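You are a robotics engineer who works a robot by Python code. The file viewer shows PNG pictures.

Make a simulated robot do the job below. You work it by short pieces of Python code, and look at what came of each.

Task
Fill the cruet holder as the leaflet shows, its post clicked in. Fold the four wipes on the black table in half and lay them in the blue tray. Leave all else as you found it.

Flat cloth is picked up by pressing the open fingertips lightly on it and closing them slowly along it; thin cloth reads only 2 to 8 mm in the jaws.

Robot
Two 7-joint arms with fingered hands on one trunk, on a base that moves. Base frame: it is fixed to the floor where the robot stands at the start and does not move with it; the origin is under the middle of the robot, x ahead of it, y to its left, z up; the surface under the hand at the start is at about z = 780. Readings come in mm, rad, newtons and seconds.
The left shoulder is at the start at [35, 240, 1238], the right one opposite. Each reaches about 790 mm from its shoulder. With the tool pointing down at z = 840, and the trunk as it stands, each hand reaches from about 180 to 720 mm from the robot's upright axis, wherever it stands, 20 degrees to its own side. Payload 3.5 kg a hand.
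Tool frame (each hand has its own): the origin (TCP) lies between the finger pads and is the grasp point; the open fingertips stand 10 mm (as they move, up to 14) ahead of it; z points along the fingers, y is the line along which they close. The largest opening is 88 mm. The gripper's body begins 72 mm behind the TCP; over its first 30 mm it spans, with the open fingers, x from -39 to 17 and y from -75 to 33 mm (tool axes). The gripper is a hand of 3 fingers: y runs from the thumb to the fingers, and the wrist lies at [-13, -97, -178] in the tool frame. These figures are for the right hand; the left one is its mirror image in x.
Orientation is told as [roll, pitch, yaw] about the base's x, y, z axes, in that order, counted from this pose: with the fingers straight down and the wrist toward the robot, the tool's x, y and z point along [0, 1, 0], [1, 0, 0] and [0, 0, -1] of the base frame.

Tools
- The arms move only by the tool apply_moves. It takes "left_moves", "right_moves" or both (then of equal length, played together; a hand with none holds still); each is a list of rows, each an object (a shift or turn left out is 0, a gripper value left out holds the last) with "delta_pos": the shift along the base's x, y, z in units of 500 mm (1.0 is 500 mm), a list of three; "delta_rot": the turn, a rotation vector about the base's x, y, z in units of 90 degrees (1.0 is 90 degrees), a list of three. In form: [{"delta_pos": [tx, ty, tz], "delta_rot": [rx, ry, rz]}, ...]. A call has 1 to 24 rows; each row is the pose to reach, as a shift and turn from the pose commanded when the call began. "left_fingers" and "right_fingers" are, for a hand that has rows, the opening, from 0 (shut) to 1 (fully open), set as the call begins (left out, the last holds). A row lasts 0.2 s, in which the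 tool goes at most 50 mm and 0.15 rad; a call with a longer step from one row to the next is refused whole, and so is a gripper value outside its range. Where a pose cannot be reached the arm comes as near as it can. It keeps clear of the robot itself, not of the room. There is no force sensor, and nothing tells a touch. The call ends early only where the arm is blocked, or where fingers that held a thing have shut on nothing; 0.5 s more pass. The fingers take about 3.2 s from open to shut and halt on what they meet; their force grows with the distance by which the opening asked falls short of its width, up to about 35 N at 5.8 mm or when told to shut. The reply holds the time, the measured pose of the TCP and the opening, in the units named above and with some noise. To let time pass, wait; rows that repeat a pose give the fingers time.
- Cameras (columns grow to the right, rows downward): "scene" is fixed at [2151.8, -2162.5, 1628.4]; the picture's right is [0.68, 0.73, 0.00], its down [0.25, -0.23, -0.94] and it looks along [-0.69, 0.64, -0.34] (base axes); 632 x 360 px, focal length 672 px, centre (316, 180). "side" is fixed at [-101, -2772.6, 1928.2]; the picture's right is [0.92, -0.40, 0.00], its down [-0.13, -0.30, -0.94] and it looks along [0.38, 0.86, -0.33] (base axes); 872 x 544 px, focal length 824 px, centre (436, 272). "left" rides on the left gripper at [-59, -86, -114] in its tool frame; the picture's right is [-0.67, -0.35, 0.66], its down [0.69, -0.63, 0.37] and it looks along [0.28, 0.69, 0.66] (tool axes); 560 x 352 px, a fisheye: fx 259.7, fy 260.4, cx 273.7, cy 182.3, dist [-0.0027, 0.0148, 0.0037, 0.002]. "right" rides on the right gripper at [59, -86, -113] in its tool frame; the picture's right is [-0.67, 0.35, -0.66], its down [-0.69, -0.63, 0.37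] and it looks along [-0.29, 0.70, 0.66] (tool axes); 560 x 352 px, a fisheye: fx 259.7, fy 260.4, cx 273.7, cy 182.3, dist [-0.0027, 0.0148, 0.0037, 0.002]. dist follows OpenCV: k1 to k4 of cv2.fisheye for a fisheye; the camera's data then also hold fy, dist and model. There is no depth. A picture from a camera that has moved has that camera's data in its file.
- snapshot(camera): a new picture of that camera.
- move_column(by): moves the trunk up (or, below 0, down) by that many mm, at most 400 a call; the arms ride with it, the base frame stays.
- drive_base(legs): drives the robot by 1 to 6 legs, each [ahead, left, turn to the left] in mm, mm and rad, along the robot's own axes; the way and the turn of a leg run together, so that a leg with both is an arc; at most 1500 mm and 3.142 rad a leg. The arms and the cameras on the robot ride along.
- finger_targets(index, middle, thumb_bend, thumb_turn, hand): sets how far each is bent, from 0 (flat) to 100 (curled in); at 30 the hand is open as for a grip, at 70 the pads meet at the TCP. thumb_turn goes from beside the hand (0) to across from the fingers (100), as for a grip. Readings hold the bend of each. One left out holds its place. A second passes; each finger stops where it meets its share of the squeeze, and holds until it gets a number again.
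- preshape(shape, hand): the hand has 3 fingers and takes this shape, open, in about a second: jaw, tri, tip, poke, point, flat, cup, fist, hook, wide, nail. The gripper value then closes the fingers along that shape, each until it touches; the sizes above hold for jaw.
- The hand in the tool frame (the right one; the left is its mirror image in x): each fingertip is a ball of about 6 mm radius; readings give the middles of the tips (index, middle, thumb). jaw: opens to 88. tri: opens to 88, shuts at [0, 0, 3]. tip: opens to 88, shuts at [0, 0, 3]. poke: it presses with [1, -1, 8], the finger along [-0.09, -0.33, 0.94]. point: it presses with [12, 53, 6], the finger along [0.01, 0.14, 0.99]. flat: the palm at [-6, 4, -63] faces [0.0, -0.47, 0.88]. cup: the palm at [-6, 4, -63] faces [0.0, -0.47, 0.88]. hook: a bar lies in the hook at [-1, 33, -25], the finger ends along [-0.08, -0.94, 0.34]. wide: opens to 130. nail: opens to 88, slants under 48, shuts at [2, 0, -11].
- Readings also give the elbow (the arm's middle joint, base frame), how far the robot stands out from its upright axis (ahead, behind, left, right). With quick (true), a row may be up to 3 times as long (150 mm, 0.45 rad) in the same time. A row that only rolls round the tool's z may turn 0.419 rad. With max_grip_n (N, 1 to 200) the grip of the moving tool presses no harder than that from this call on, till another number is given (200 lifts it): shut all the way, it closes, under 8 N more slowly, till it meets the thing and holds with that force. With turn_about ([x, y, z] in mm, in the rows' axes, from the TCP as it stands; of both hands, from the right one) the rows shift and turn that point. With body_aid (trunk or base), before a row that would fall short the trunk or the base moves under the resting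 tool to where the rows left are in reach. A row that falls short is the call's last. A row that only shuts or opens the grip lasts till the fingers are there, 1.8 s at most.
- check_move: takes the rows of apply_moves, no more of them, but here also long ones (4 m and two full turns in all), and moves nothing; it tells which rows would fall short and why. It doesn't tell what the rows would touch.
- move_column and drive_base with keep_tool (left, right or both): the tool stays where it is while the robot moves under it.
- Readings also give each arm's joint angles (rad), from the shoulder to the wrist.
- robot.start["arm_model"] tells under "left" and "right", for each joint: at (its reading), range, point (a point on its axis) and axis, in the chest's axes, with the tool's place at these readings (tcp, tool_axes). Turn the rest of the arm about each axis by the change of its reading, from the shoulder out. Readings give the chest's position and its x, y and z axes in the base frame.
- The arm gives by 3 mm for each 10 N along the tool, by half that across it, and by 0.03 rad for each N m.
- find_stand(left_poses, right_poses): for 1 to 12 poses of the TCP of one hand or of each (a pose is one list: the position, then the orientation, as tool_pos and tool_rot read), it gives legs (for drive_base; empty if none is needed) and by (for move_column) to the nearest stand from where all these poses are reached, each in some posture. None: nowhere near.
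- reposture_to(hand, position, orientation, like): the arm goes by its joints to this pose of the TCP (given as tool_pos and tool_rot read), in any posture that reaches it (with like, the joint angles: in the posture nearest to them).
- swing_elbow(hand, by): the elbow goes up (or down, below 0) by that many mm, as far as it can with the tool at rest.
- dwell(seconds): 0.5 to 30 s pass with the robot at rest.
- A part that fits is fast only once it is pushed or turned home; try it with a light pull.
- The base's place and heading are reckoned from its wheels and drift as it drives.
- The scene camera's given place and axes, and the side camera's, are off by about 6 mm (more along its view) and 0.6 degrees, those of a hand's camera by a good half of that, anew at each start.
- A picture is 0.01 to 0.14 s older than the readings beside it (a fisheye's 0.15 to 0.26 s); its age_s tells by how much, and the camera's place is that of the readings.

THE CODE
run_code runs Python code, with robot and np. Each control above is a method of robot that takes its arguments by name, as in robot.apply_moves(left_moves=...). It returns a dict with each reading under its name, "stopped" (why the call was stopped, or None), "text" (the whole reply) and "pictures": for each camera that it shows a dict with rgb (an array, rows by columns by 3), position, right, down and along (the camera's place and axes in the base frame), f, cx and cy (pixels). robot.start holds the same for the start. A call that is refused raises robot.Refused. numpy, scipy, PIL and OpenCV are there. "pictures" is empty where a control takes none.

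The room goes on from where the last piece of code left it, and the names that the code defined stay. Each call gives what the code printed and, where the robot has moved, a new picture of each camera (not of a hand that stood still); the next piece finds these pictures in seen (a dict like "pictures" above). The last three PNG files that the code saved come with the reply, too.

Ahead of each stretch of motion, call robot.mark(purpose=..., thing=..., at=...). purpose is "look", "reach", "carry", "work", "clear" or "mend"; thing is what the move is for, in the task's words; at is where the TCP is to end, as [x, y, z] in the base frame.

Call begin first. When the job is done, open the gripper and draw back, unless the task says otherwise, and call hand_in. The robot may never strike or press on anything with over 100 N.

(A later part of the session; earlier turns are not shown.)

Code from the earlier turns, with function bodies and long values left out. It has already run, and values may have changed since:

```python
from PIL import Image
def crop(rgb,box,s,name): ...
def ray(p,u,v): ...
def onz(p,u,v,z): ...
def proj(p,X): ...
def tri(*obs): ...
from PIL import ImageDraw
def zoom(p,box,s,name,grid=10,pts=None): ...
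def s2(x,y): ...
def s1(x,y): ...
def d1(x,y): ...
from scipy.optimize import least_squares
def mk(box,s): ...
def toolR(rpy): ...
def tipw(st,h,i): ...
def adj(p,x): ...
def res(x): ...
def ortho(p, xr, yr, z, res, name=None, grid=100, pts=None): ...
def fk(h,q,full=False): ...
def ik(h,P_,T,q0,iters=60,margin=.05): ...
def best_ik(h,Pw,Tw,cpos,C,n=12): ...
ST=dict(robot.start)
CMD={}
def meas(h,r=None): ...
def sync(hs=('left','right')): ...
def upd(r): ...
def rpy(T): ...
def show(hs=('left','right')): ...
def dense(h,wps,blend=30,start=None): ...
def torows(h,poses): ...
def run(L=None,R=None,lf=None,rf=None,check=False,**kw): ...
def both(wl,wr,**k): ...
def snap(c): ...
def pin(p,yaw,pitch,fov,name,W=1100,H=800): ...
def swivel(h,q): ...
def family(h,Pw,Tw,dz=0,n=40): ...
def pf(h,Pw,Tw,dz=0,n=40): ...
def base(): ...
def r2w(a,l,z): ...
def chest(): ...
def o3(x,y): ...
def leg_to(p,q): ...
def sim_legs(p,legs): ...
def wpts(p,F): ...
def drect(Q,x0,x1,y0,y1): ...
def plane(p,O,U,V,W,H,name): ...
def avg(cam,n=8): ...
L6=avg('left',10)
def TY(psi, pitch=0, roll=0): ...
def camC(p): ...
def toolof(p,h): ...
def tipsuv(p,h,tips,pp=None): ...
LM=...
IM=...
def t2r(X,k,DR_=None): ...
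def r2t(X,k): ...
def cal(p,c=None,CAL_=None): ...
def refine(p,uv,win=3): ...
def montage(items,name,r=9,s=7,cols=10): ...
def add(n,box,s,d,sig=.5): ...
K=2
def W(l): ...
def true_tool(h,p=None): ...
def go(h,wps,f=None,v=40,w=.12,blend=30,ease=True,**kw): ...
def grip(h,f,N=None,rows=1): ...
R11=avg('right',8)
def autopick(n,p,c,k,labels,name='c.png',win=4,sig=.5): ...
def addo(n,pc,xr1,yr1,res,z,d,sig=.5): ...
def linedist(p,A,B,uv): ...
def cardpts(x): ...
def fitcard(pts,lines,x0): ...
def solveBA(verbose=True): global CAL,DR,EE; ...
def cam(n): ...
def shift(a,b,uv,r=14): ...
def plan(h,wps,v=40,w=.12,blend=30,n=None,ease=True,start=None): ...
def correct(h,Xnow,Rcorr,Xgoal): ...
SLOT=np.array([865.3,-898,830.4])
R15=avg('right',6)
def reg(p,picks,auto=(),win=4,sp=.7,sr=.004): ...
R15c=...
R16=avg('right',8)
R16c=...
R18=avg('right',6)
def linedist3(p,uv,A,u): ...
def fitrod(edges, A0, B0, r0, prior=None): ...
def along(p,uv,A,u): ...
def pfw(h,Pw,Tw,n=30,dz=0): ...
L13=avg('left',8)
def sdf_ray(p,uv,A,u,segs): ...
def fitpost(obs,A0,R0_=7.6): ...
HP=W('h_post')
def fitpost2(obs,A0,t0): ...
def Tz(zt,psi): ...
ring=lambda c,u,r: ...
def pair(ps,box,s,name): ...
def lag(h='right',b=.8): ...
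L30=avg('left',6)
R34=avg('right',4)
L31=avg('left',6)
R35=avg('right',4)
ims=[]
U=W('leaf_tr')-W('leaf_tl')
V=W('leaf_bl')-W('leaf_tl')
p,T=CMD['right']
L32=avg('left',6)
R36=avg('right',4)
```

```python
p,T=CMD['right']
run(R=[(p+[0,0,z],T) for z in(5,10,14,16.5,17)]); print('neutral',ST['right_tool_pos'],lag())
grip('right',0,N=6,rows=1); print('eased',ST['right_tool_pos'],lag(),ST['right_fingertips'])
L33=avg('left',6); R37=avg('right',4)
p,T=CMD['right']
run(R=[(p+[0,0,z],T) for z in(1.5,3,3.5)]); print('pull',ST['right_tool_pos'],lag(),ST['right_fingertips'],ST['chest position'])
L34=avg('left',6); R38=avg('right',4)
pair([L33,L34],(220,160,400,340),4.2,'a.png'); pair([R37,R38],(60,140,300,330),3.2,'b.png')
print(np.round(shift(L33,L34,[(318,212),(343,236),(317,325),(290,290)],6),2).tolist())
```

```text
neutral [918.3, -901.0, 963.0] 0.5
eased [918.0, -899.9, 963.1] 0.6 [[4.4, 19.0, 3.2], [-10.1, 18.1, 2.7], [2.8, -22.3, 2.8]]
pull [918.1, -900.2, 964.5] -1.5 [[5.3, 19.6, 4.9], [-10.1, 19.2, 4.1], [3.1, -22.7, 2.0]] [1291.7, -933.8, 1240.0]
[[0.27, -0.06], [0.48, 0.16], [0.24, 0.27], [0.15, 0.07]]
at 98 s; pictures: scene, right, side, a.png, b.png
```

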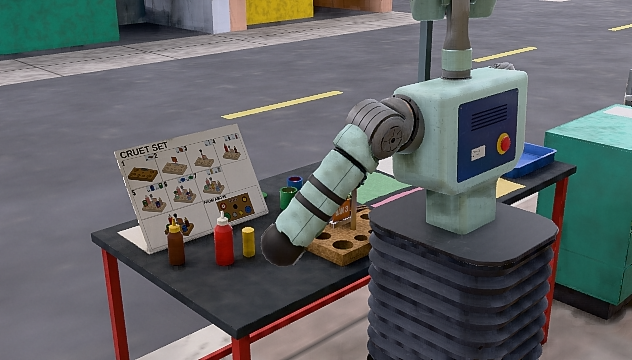

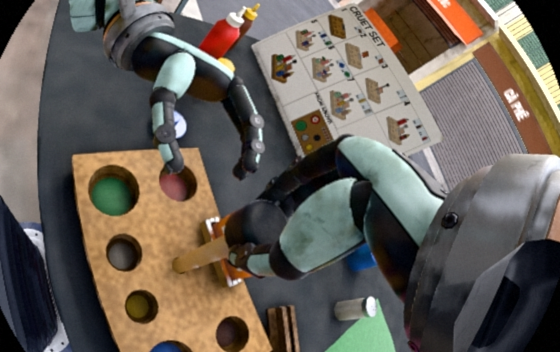

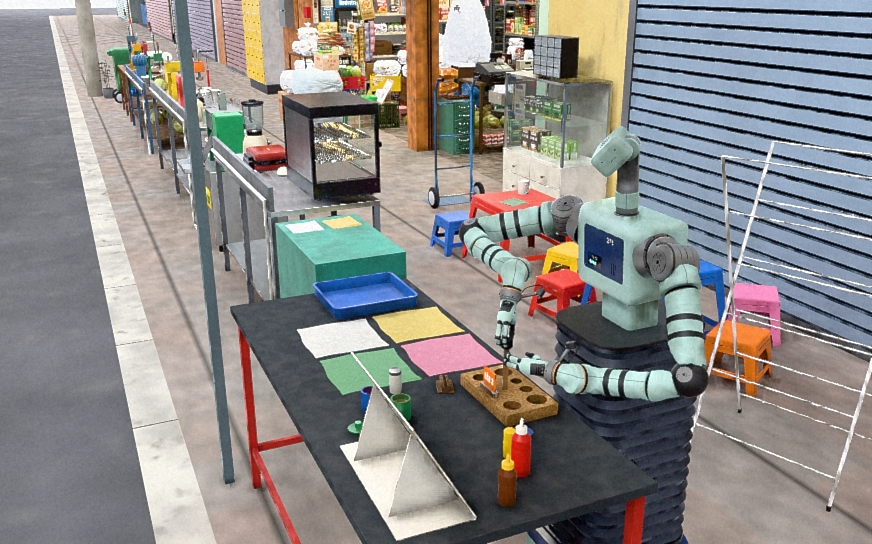

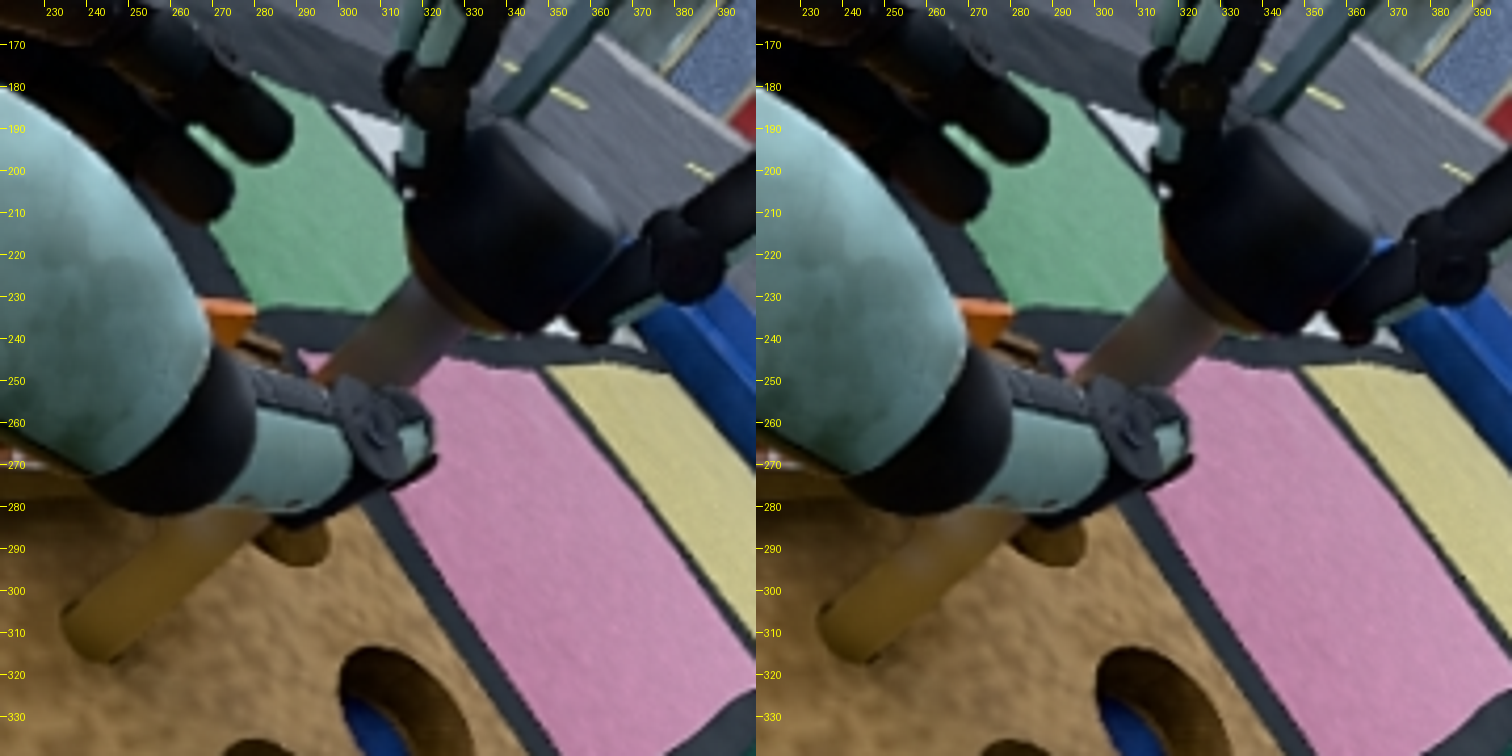

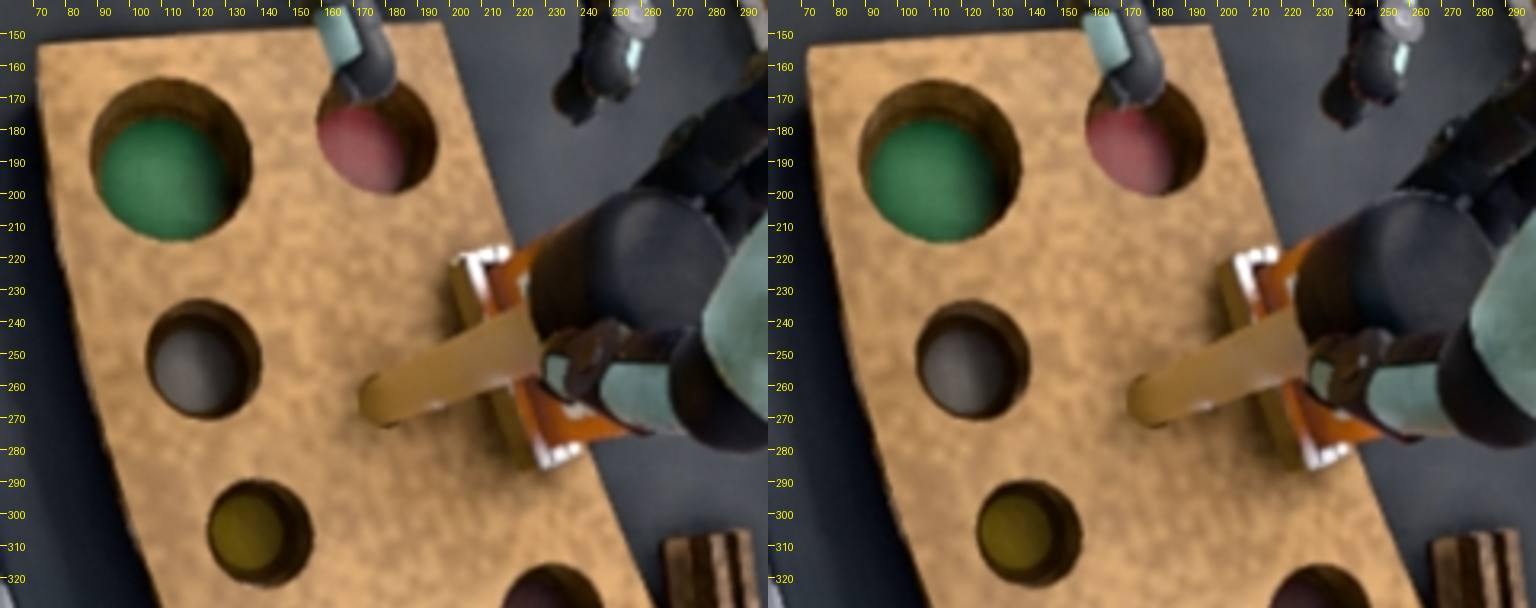

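```python
def handspheres(h,w):
    y=w/2+6; Sp=[]
    def chain(pts,rs,n=3):
        for (a_,b_),(r0,r1) in zip(zip(pts[:-1],pts[1:]),zip(rs[:-1],rs[1:])):
            for t in np.linspace(0,1,n): Sp.append([*(np.array(a_)*(1-t)+np.array(b_)*t),r0*(1-t)+r1*t])
    for x in(5,-9): chain([(x,y,3),(x,.8*y+13,-15),(x*1.3,.55*y+24,-38),(x*1.5,22,-70)],[6.5,8,9,11])
    chain([(0,-y,2),(0,-.75*y-12,-18),(0,-.4*y-26,-42),(0,-25,-80)],[7,9,13,17])
    for x in(2,-18): chain([(x,8,-75),(x,-45,-112)],[18,22],4)
    chain([(-13,-62,-132),(-13,-97,-178)],[40,52]); Sp.append([62,-94,-121,27])
    Sp=np.array(Sp,float)
    if h=='left': Sp[:,0]*=-1
    return Sp
CYL={'post':(HP[:2],7.7,816,945),'knob':(HP[:2],18.5,943,974),'red':(W('red_tip')[:2],23.5,779,885),'redcap':(W('red_tip')[:2],14,885,933),'brown':(W('brown_tip')[:2],21,779,863),'browncap':(W('brown_tip')[:2],14,863,911),
     'yellow':(W('yel_top')[:2],17,779,858),'salt':(W('salt_top')[:2],17.5,779,855),'gpot':(W('green_top')[:2],28,779,843),'bpot':(W('blue_top')[:2],26,779,843)}
for i,t in enumerate(np.linspace(-30,30,7)): CYL[f'card{i}']=(SLOT[:2]+[-.04*t,t],5,816,886)
def clear(h,poses,w,skip=(),held=None,top=4):
    Sp=handspheres(h,w); out={}
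    if held: Sp=np.r_[Sp,[[0,0,z,held[0]] for z in np.arange(0,held[1]-held[0]+1,6)]]
    O=W('leaf_tl');U=W('leaf_tr')-O;V=W('leaf_bl')-O
    for k,(p,T) in enumerate(poses):
        X=p+Sp[:,:3]@T.T
        for n,(c,r,z0,z1) in CYL.items():
            if any(n.startswith(s) for s in skip): continue
            a_=np.linalg.norm(X[:,:2]-c,axis=1)-r;b_=np.maximum(z0-X[:,2],X[:,2]-z1)
            d=(np.minimum(np.maximum(a_,b_),0)+np.hypot(np.maximum(a_,0),np.maximum(b_,0))-Sp[:,3]); n=n.rstrip('0123456789')
            if d.min()<out.get(n,(1e9,))[0]: out[n]=(round(float(d.min())),k,int(d.argmin()))
        s=np.clip((X-O)@U/(U@U),0,1);t=np.clip((X-O)@V/(V@V),0,1); d=np.linalg.norm(X-O-s[:,None]*U-t[:,None]*V,axis=1)-Sp[:,3]
        if d.min()<out.get('leaflet',(1e9,))[0]: out['leaflet']=(round(float(d.min())),k,int(d.argmin()))
    print(h,'clearance',sorted(out.items(),key=lambda kv:kv[1][0])[:top])
robot.mark(purpose='clear',thing='the post',at=[918,-899,1020])
grip('right',.58); show(['right'])
p,T=CMD['right']; pL,TL=CMD['left']
BT=W('brown_tip'); print(BT,W('red_tip'))
wl=[(pL+[-10,-70,55],TY(-.1,0,-1.25)),([800,-1220,1030],TY(.1,0,-.4)),(BT+[0,0,45],TY(.25))]
wr=[(p+[0,0,45],T),([880,-800,1030],TY(.8)),([770,-640,1000],TY(1.0))]
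mv=both(wl,wr,v=40,w=.13); clear('left',mv['L'],45);clear('right',mv['R'],50,skip=['knob','post']); run(**mv,check=True)
```

```text
right pos [918.6, -900.4, 965.7] rot [0.031, -0.01, -2.459] w 52.7 elb [981.0, -539.0, 1182.0] q [1.161, 0.887, -1.372, 2.297, 1.002, -1.332, 1.546] | cmd [ 918.2 -899.1  965.2]
t 99.1 base [1281.7, -934.1, -3.109] chest [1292.6, -934.0, 1240.0] stopped None
[  695.3 -1344.    909.3] [  780.3 -1246.6   930.7]
left clearance [('browncap', (37, 15, 0)), ('knob', (50, 0, 0)), ('redcap', (53, 12, 18)), ('post', (63, 0, 9))]
right clearance [('card', (86, 0, 9)), ('salt', (171, 15, 9)), ('gpot', (264, 11, 9)), ('bpot', (264, 15, 9))]
every row is in reach
left fingertips at the last pose, as now bent (base frame): [[668.0, -1347.0, 951.0], [671.0, -1360.0, 951.0], [723.0, -1336.0, 952.0]]
right fingertips at the last pose, as now bent (base frame): [[759.0, -671.0, 997.0], [747.0, -664.0, 997.0], [787.0, -614.0, 998.0]]
at 99 s; pictures: scene, right, side
```

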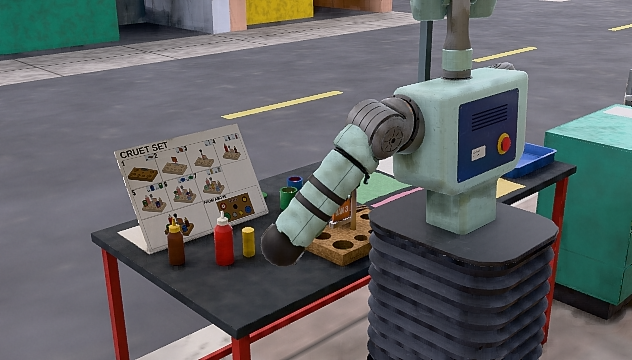

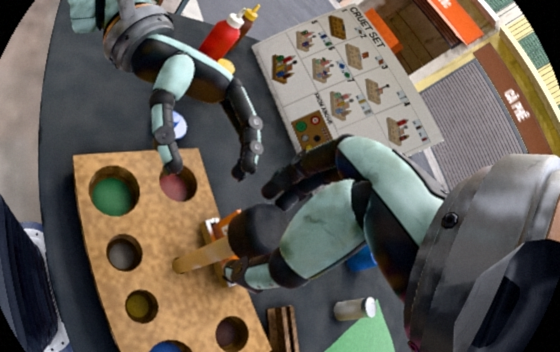

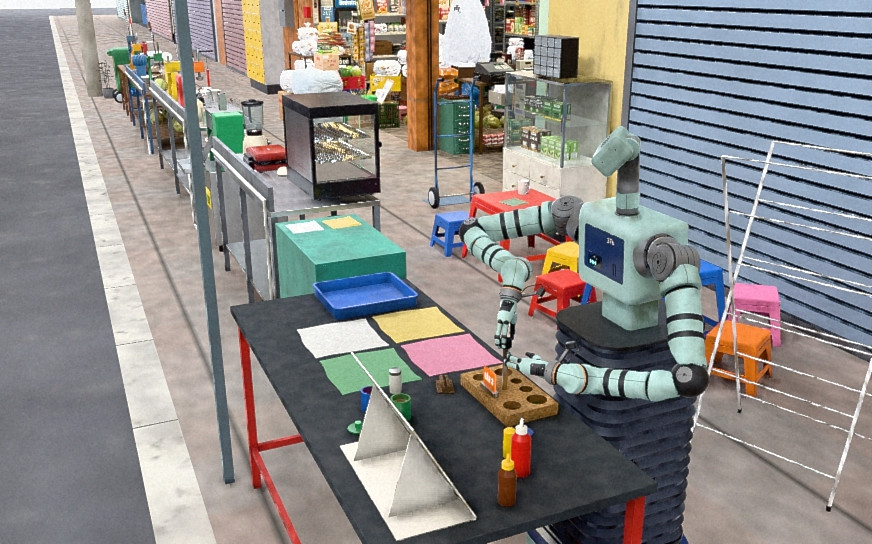

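```python
robot.mark(purpose='reach',thing='the brown bottle',at=(BT+[0,0,45]).tolist())
run(**mv,lf=.5); show()
L35=avg('left',8); R39=avg('right',6); L35c=cal(L35)
zoom(L35,(230,120,560,352),4.5,'a.png',grid=20,pts=proj(L35c,[W('brown_tip'),W('red_tip'),W('yel_top')]))
zoom(R39,(40,0,340,200),4.5,'b.png',grid=20,pts=proj(cal(R39),[W(l) for l in LM if l[:2]=='h_']+[HP+[0,0,157]]))
```

```text
left pos [696.0, -1343.4, 954.0] rot [0.0, -0.002, -2.859] w 42.1 elb [1042.0, -1398.0, 1264.0] q [1.344, 1.185, -1.684, 1.375, 1.285, -0.759, 1.312] | cmd [  695.3 -1344.    954.3]
right pos [771.2, -640.7, 1000.6] rot [0.002, -0.01, -2.11] w 52.9 elb [1072.0, -441.0, 1245.0] q [1.026, 1.354, -1.141, 1.602, 2.248, -0.941, -0.506] | cmd [ 770. -640. 1000.]
t 102.7 base [1281.6, -934.1, -3.109] chest [1293.1, -933.7, 1246.1] stopped None
at 103 s; pictures: scene, right, left, side, a.png, b.png
```

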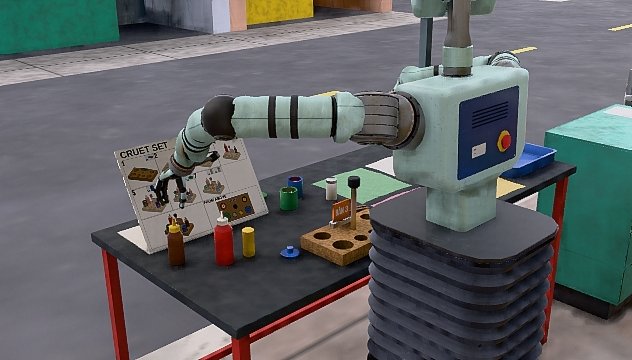

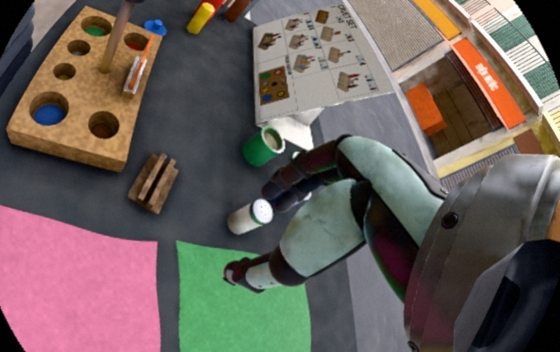

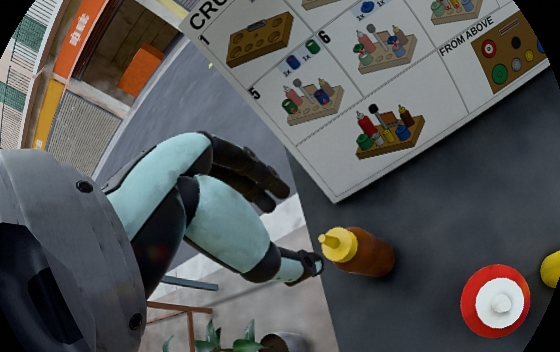

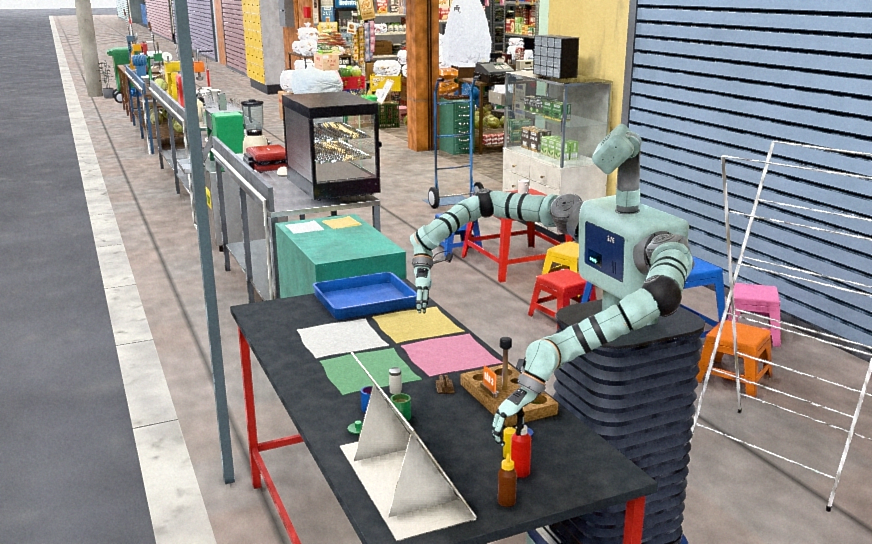

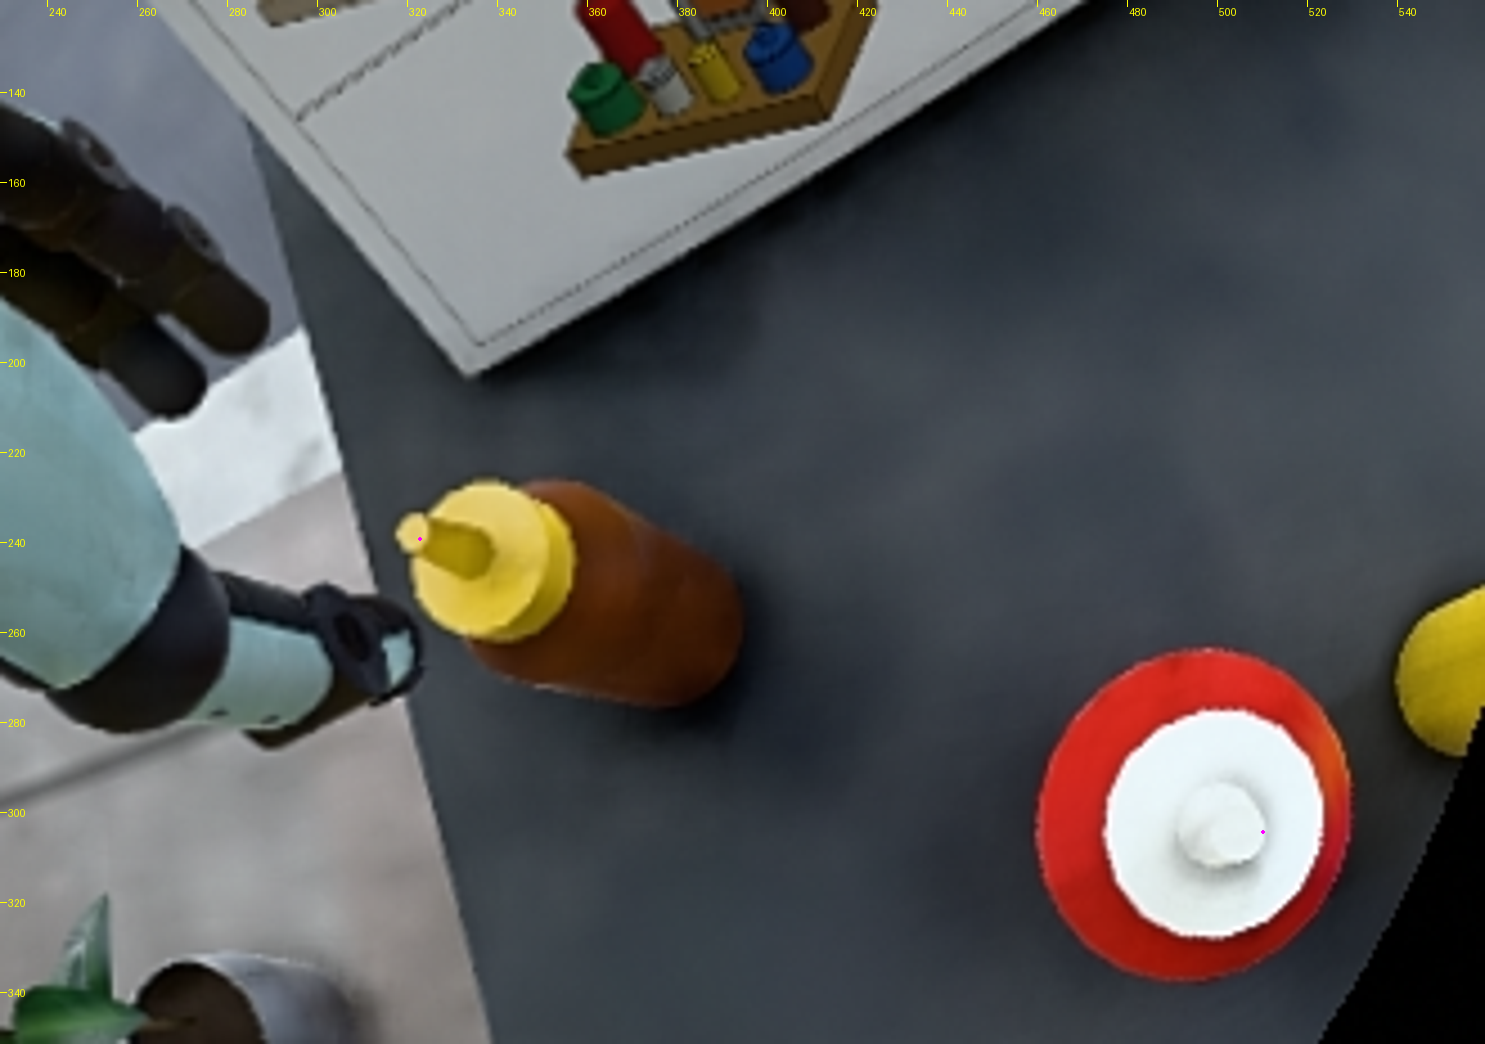

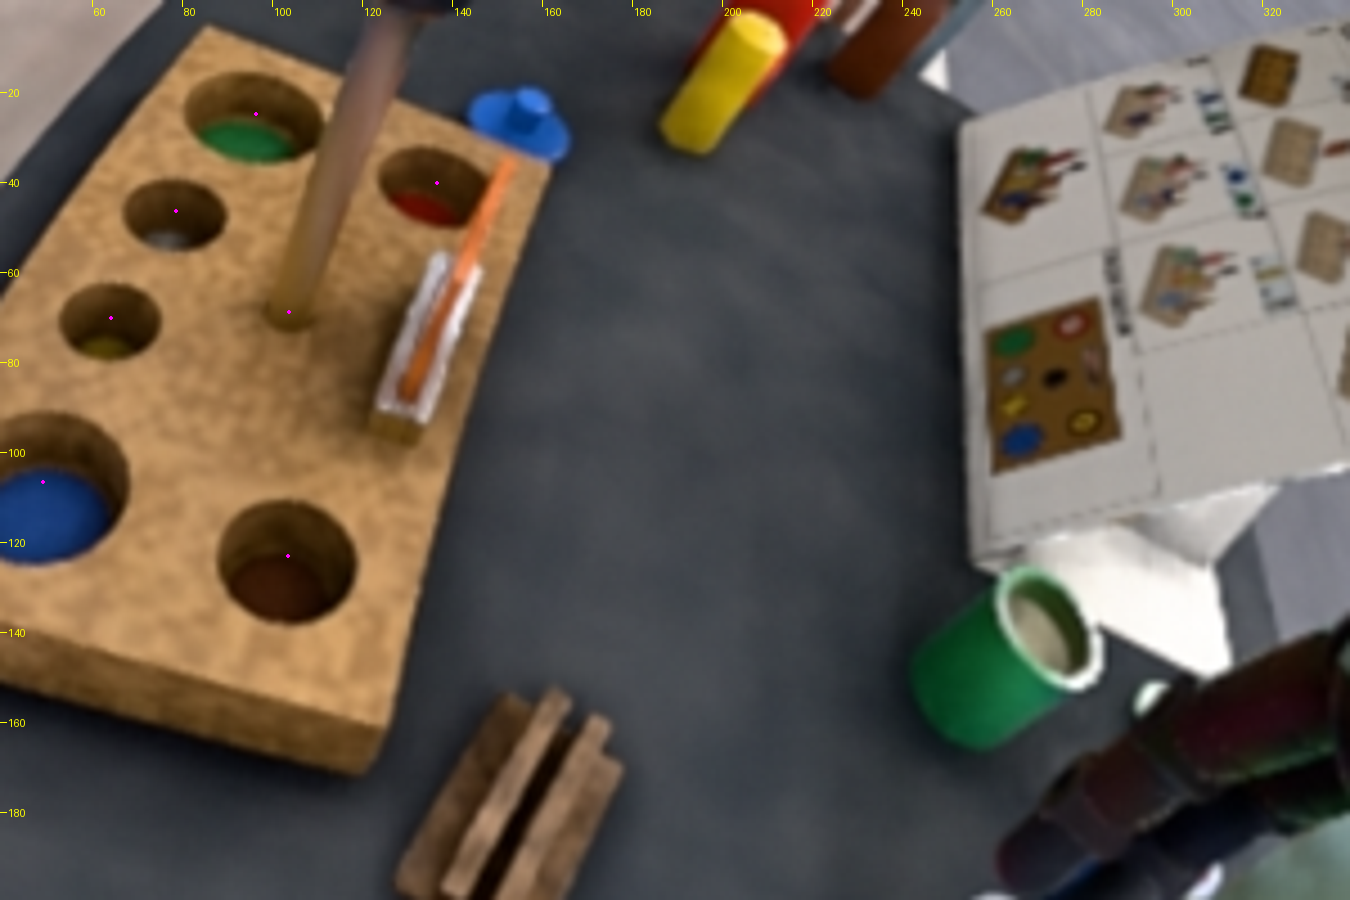

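```python
def circ(c,r,n=36,u=None):
    t=np.linspace(0,2*np.pi,n,endpoint=False); B=np.eye(3) if u is None else Tz(u,0)
    return np.array(c)+r*(np.cos(t)[:,None]*B[:,0]+np.sin(t)[:,None]*B[:,1])
def rimres(p,uv,c,r): return np.linalg.norm(onz(p,*uv,c[2])[:2]-c[:2])-r
a=mk((230,120),4.5); EZ=np.array([0,0,1.])
def rB(x):
    c=np.array([x[0],x[1],779.]); R_,zc,rc,zt_,zb=x[2:]; out=[]
    for q in((640,520),(720,565),(560,688),(650,705)): out.append(abs(linedist3(L35c,a(*q),c,EZ))-R_)
    for q in((743,620),(725,675)): out.append(sdf_ray(L35c,a(*q),c,EZ,[(1,60,R_)]))
    for q in((412,565),(480,481),(547,555),(490,636),(432,615),(530,505)): out.append(rimres(L35c,a(*q),[x[0],x[1],zc],rc))
    for q in((576,560),(555,615)): out.append(rimres(L35c,a(*q),[x[0],x[1],zb],rc))
    out+=list(proj(L35c,[x[0],x[1],zt_])-a(413,532))
    out+=[(x[0]-BT[0])/2,(x[1]-BT[1])/2,(zt_-911)/2]
    return out
s=least_squares(rB,[695,-1344,20,888,14,911,872]); print('brown',s.x,s.fun); BR=s.x.copy()
for z in(880,890,900,908,930): print(z,[onz(L35c,*a(*q),z)[:2] for q in((1194,815),(1214,823),(1221,825))],np.linalg.norm(onz(L35c,*a(1036,820),z)-onz(L35c,*a(1352,808),z)),np.linalg.norm(onz(L35c,*a(1105,825),z)-onz(L35c,*a(1324,820),z)))
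L5c=cam('L5')
def toK(p,k):
    # a picture from stand k, expressed in the present frame
    q=dict(p); o=t2r(r2t(p['position'],k),K); q['position']=o
    for n in('right','down','along'): q[n]=t2r(r2t(np.array(p['position'])+np.array(p[n])*100,k),K)/100-o/100
    return q
L5k=toK(L5c,1); Sk=toK(cal(IM['S'][0],'S'),0); Dk=toK(cal(IM['D'][0],'D'),0)
pts=[]
for c in(BR[:2],[777.5,-1248.5]):
    for z in range(850,941,10): pts.append([*c,z])
zoom(L5k,(295,90,445,175),9,'a.png',pts=proj(L5k,pts)); zoom(Sk,(160,205,260,270),12,'b.png',pts=proj(Sk,pts))
```

```text
brown [  694.  -1344.8    19.8   887.1    14.    910.2   875.2] [ 0.2  0.1  0.2  0.4 -0.6 -0.5  0.   0.4 -0.2  0.7 -0.5 -0.5  0.2 -0.2 -0.4  0.2 -0.7 -0.4 -0.4]
880 [array([  779.2, -1249.2]), array([  781.5, -1246.9]), array([  782.2, -1246.1])] 47.13408003846075 32.53253139876808
890 [array([  778.5, -1250. ]), array([  780.7, -1247.8]), array([  781.3, -1247. ])] 44.663652964777214 30.827411742727445
900 [array([  777.7, -1250.7]), array([  779.8, -1248.6]), array([  780.4, -1247.8])] 42.19322589109389 29.122292086686855
908 [array([  777.1, -1251.2]), array([  779.1, -1249.3]), array([  779.7, -1248.5])] 40.216884232147194 27.758196361854502
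930 [array([  775.5, -1252.8]), array([  777.2, -1251.1]), array([  777.7, -1250.5])] 34.781944670043906 24.006933118565243
at 103 s; pictures: a.png, b.png
```

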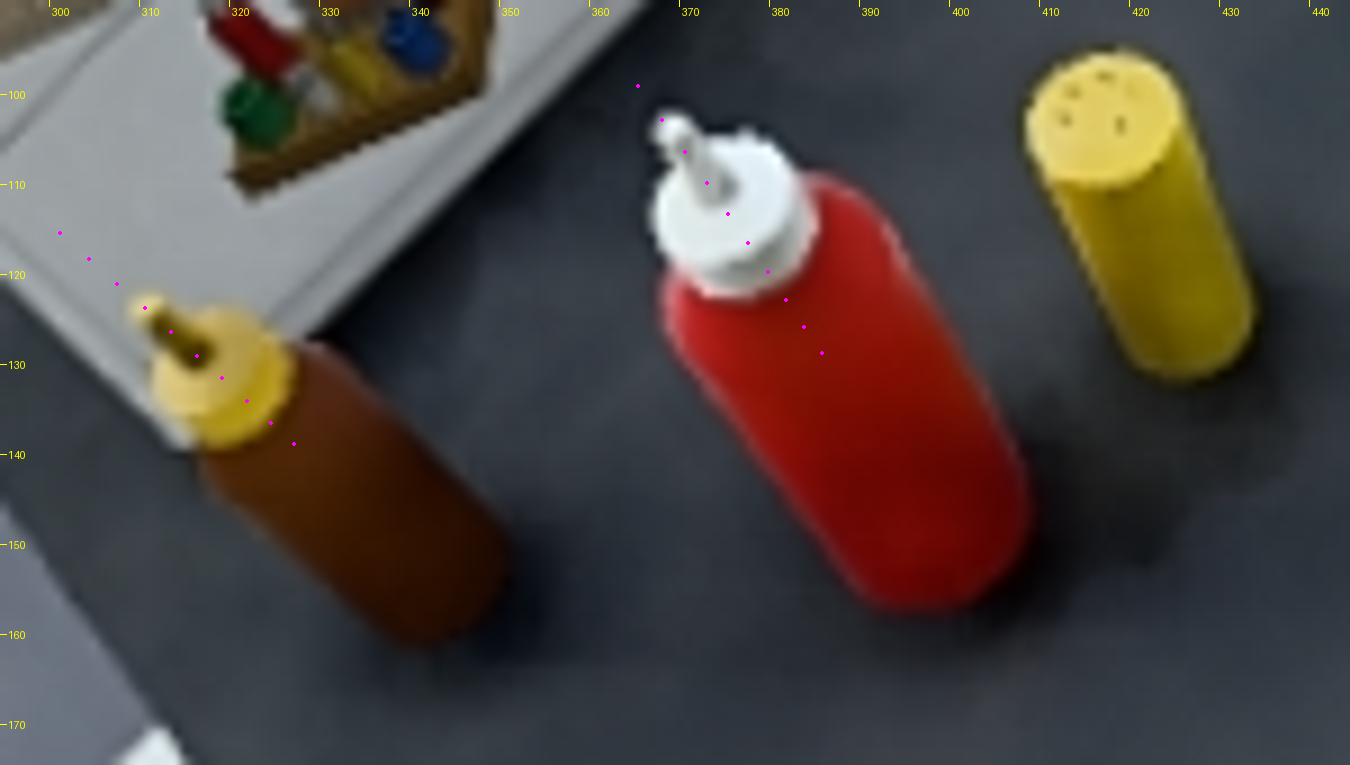

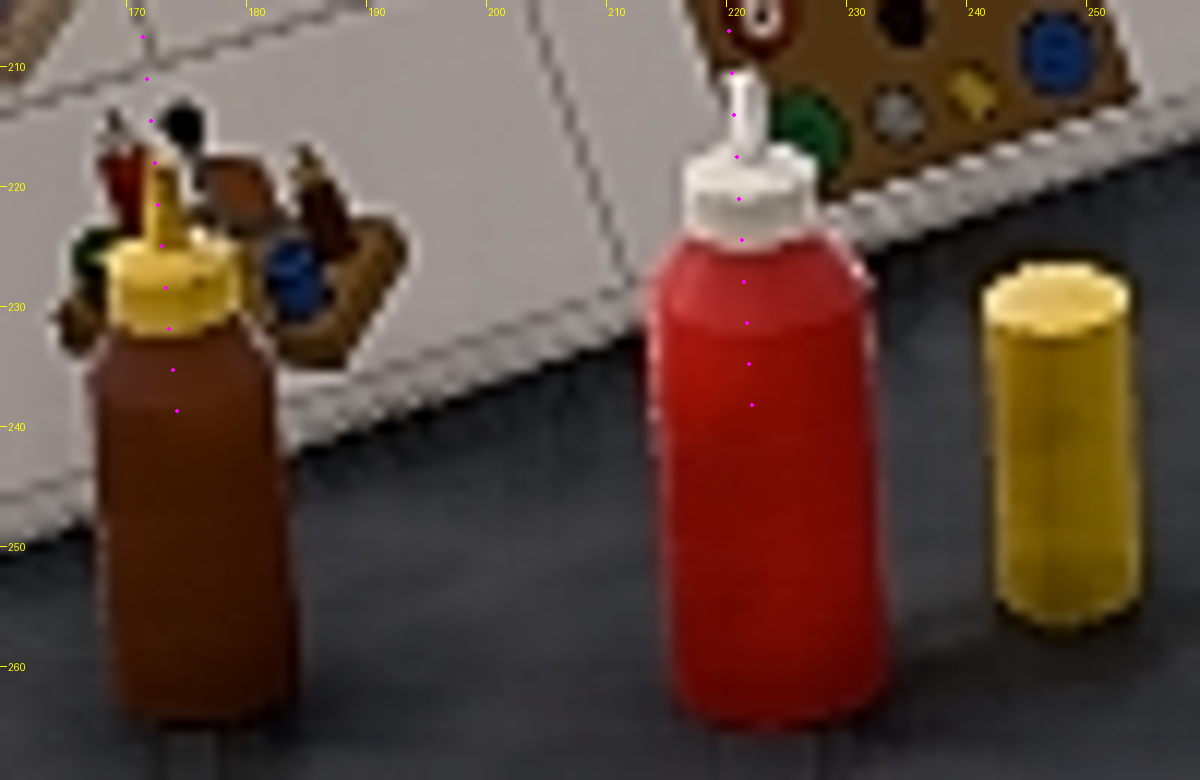

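```python
def bias(h):
    a_,T=true_tool(h); return a_-CMD[h][0]
print('bias',bias('left'),bias('right'))
Tb=TY(.25); GB=np.array([694,-1344.8,883])-Tb@np.array([1,0,0])-bias('left')
robot.mark(purpose='reach',thing='the brown bottle',at=GB.tolist())
go('left',[(GB+[0,0,35],Tb),(GB,Tb)],v=28); show(['left'])
grip('left',0,N=6); print(ST['left_width'],ST['left_fingertips'])
L36=avg('left',4)
robot.mark(purpose='carry',thing='the brown bottle',at=(W('h_brown')+[0,0,83]).tolist())
go('left',[(GB+[0,0,25],Tb)],v=9); show(['left']); print(ST['left_fingertips'])
L37=avg('left',4)
pair([L36,L37],(230,160,420,320),4,'a.png')
```

```text
bias [ 0.8  1.1 -0.4] [ 0.7 -0.2  0.7]
left pos [693.0, -1344.9, 883.1] rot [0.0, -0.002, -2.859] w 42.1 elb [1030.0, -1382.0, 1218.0] q [1.21, 1.058, -1.67, 1.21, 1.157, -0.639, 1.33] | cmd [  692.9 -1345.    883.4]
t 104.8 base [1281.6, -934.1, -3.109] chest [1292.7, -933.5, 1246.1] stopped None
20.0 [[-5.1, 15.6, 4.2], [9.6, 14.5, 3.8], [0.0, -19.2, 2.7]]
left pos [692.9, -1345.3, 907.9] rot [0.0, -0.002, -2.859] w 20.5 elb [1034.0, -1389.0, 1233.0] q [1.246, 1.105, -1.66, 1.271, 1.201, -0.688, 1.319] | cmd [  692.9 -1345.    908.4]
t 107.6 base [1281.6, -934.1, -3.109] chest [1292.5, -933.8, 1246.1] stopped None
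[[-4.9, 15.1, 3.2], [9.6, 14.5, 3.8], [0.0, -19.2, 2.7]]
at 108 s; pictures: scene, left, side, a.png
```

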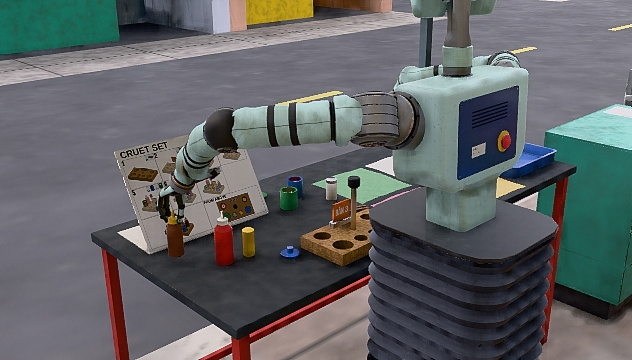

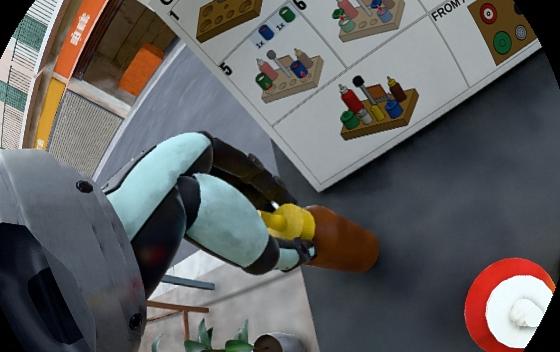

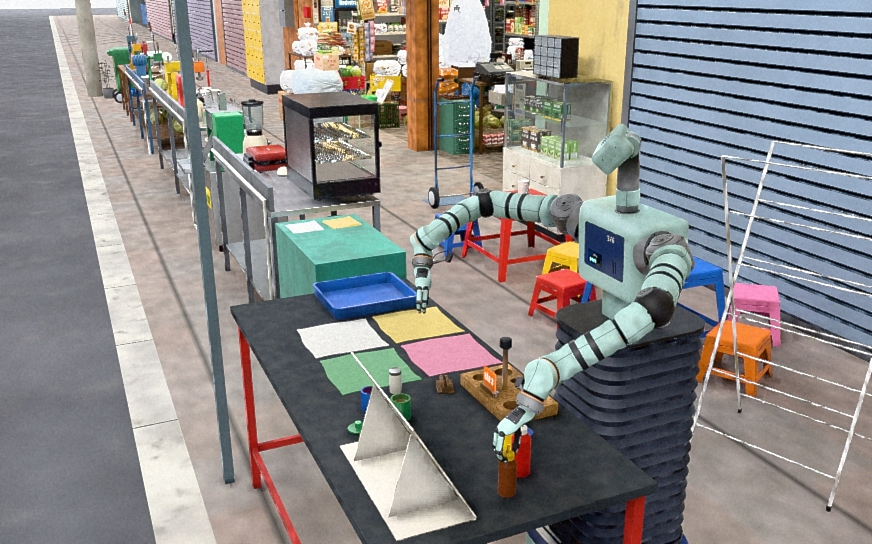

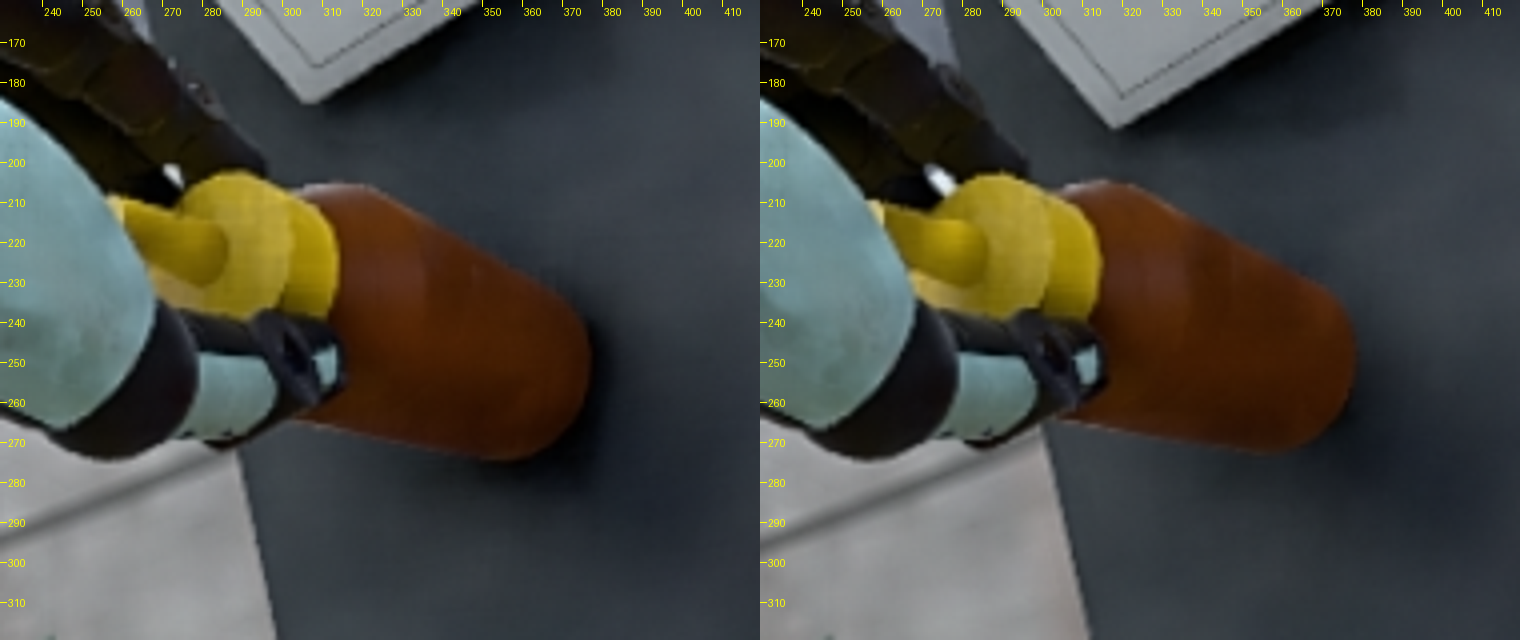

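```python
hb=W('h_brown'); Tp=TY(-.15)
wl=[([696,-1320,965],TY(.22)),([715,-1100,968],TY(.1)),([790,-830,962],TY(-.1)),([hb[0]-1,hb[1],955],Tp),([hb[0]-1,hb[1],932],Tp)]
pl=plan('left',wl,v=42,blend=60); clear('left',pl,22,skip=['brown'],held=(20,104)); clear('left',[(np.array([hb[0],hb[1],899]),Tp)],42,skip=['brown'])
r=run(L=pl+[(pl[-1][0]-[0,0,33],Tp)],check=True)
```

```text
left clearance [('card', (34, 14, 52)), ('red', (35, 3, 53)), ('redcap', (44, 3, 45)), ('yellow', (50, 5, 53))]
left clearance [('knob', (39, 0, 33)), ('card', (49, 0, 9)), ('post', (63, 0, 32)), ('salt', (200, 0, 2))]
every row is in reach
left fingertips at the last pose, as now bent (base frame): [[865.0, -796.0, 896.0], [865.0, -811.0, 895.0], [900.0, -806.0, 896.0]]
at 108 s; pictures: scene, side
```

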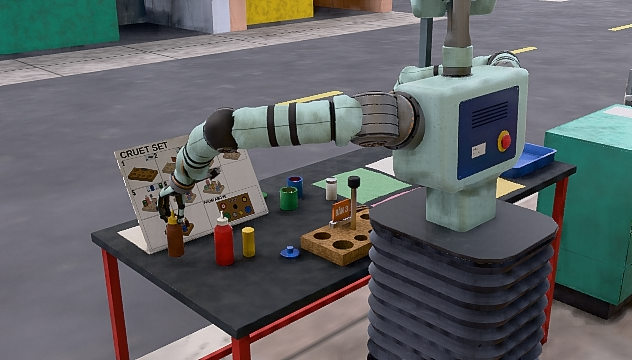

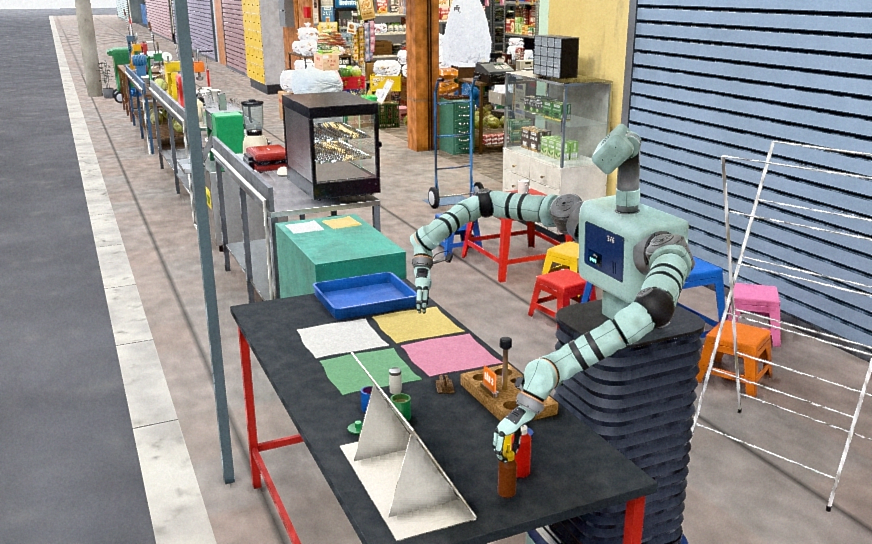

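```python
run(L=pl); show(['left']); print(ST['left_fingertips'])
L38=avg('left',8); R40=avg('right',8); L38c=cal(L38); R40c=cal(R40)
zoom(L38,(250,170,430,330),7,'a.png',pts=proj(L38c,circ(hb,22)))
zoom(R40,(60,30,190,160),8,'b.png',pts=proj(R40c,circ(hb,22)))
```

```text
left pos [880.5, -803.8, 931.2] rot [-0.002, 0.003, 3.023] w 20.0 elb [952.0, -1093.0, 1224.0] q [1.581, 0.098, -1.679, 1.566, 1.255, -1.553, 2.339] | cmd [ 880.5 -803.3  932. ]
t 112.4 base [1281.6, -934.1, -3.109] chest [1292.9, -931.3, 1246.8] stopped None
[[-4.9, 15.1, 3.2], [9.6, 14.5, 3.8], [0.0, -19.2, 2.7]]
at 112 s; pictures: scene, left, side, a.png, b.png
```

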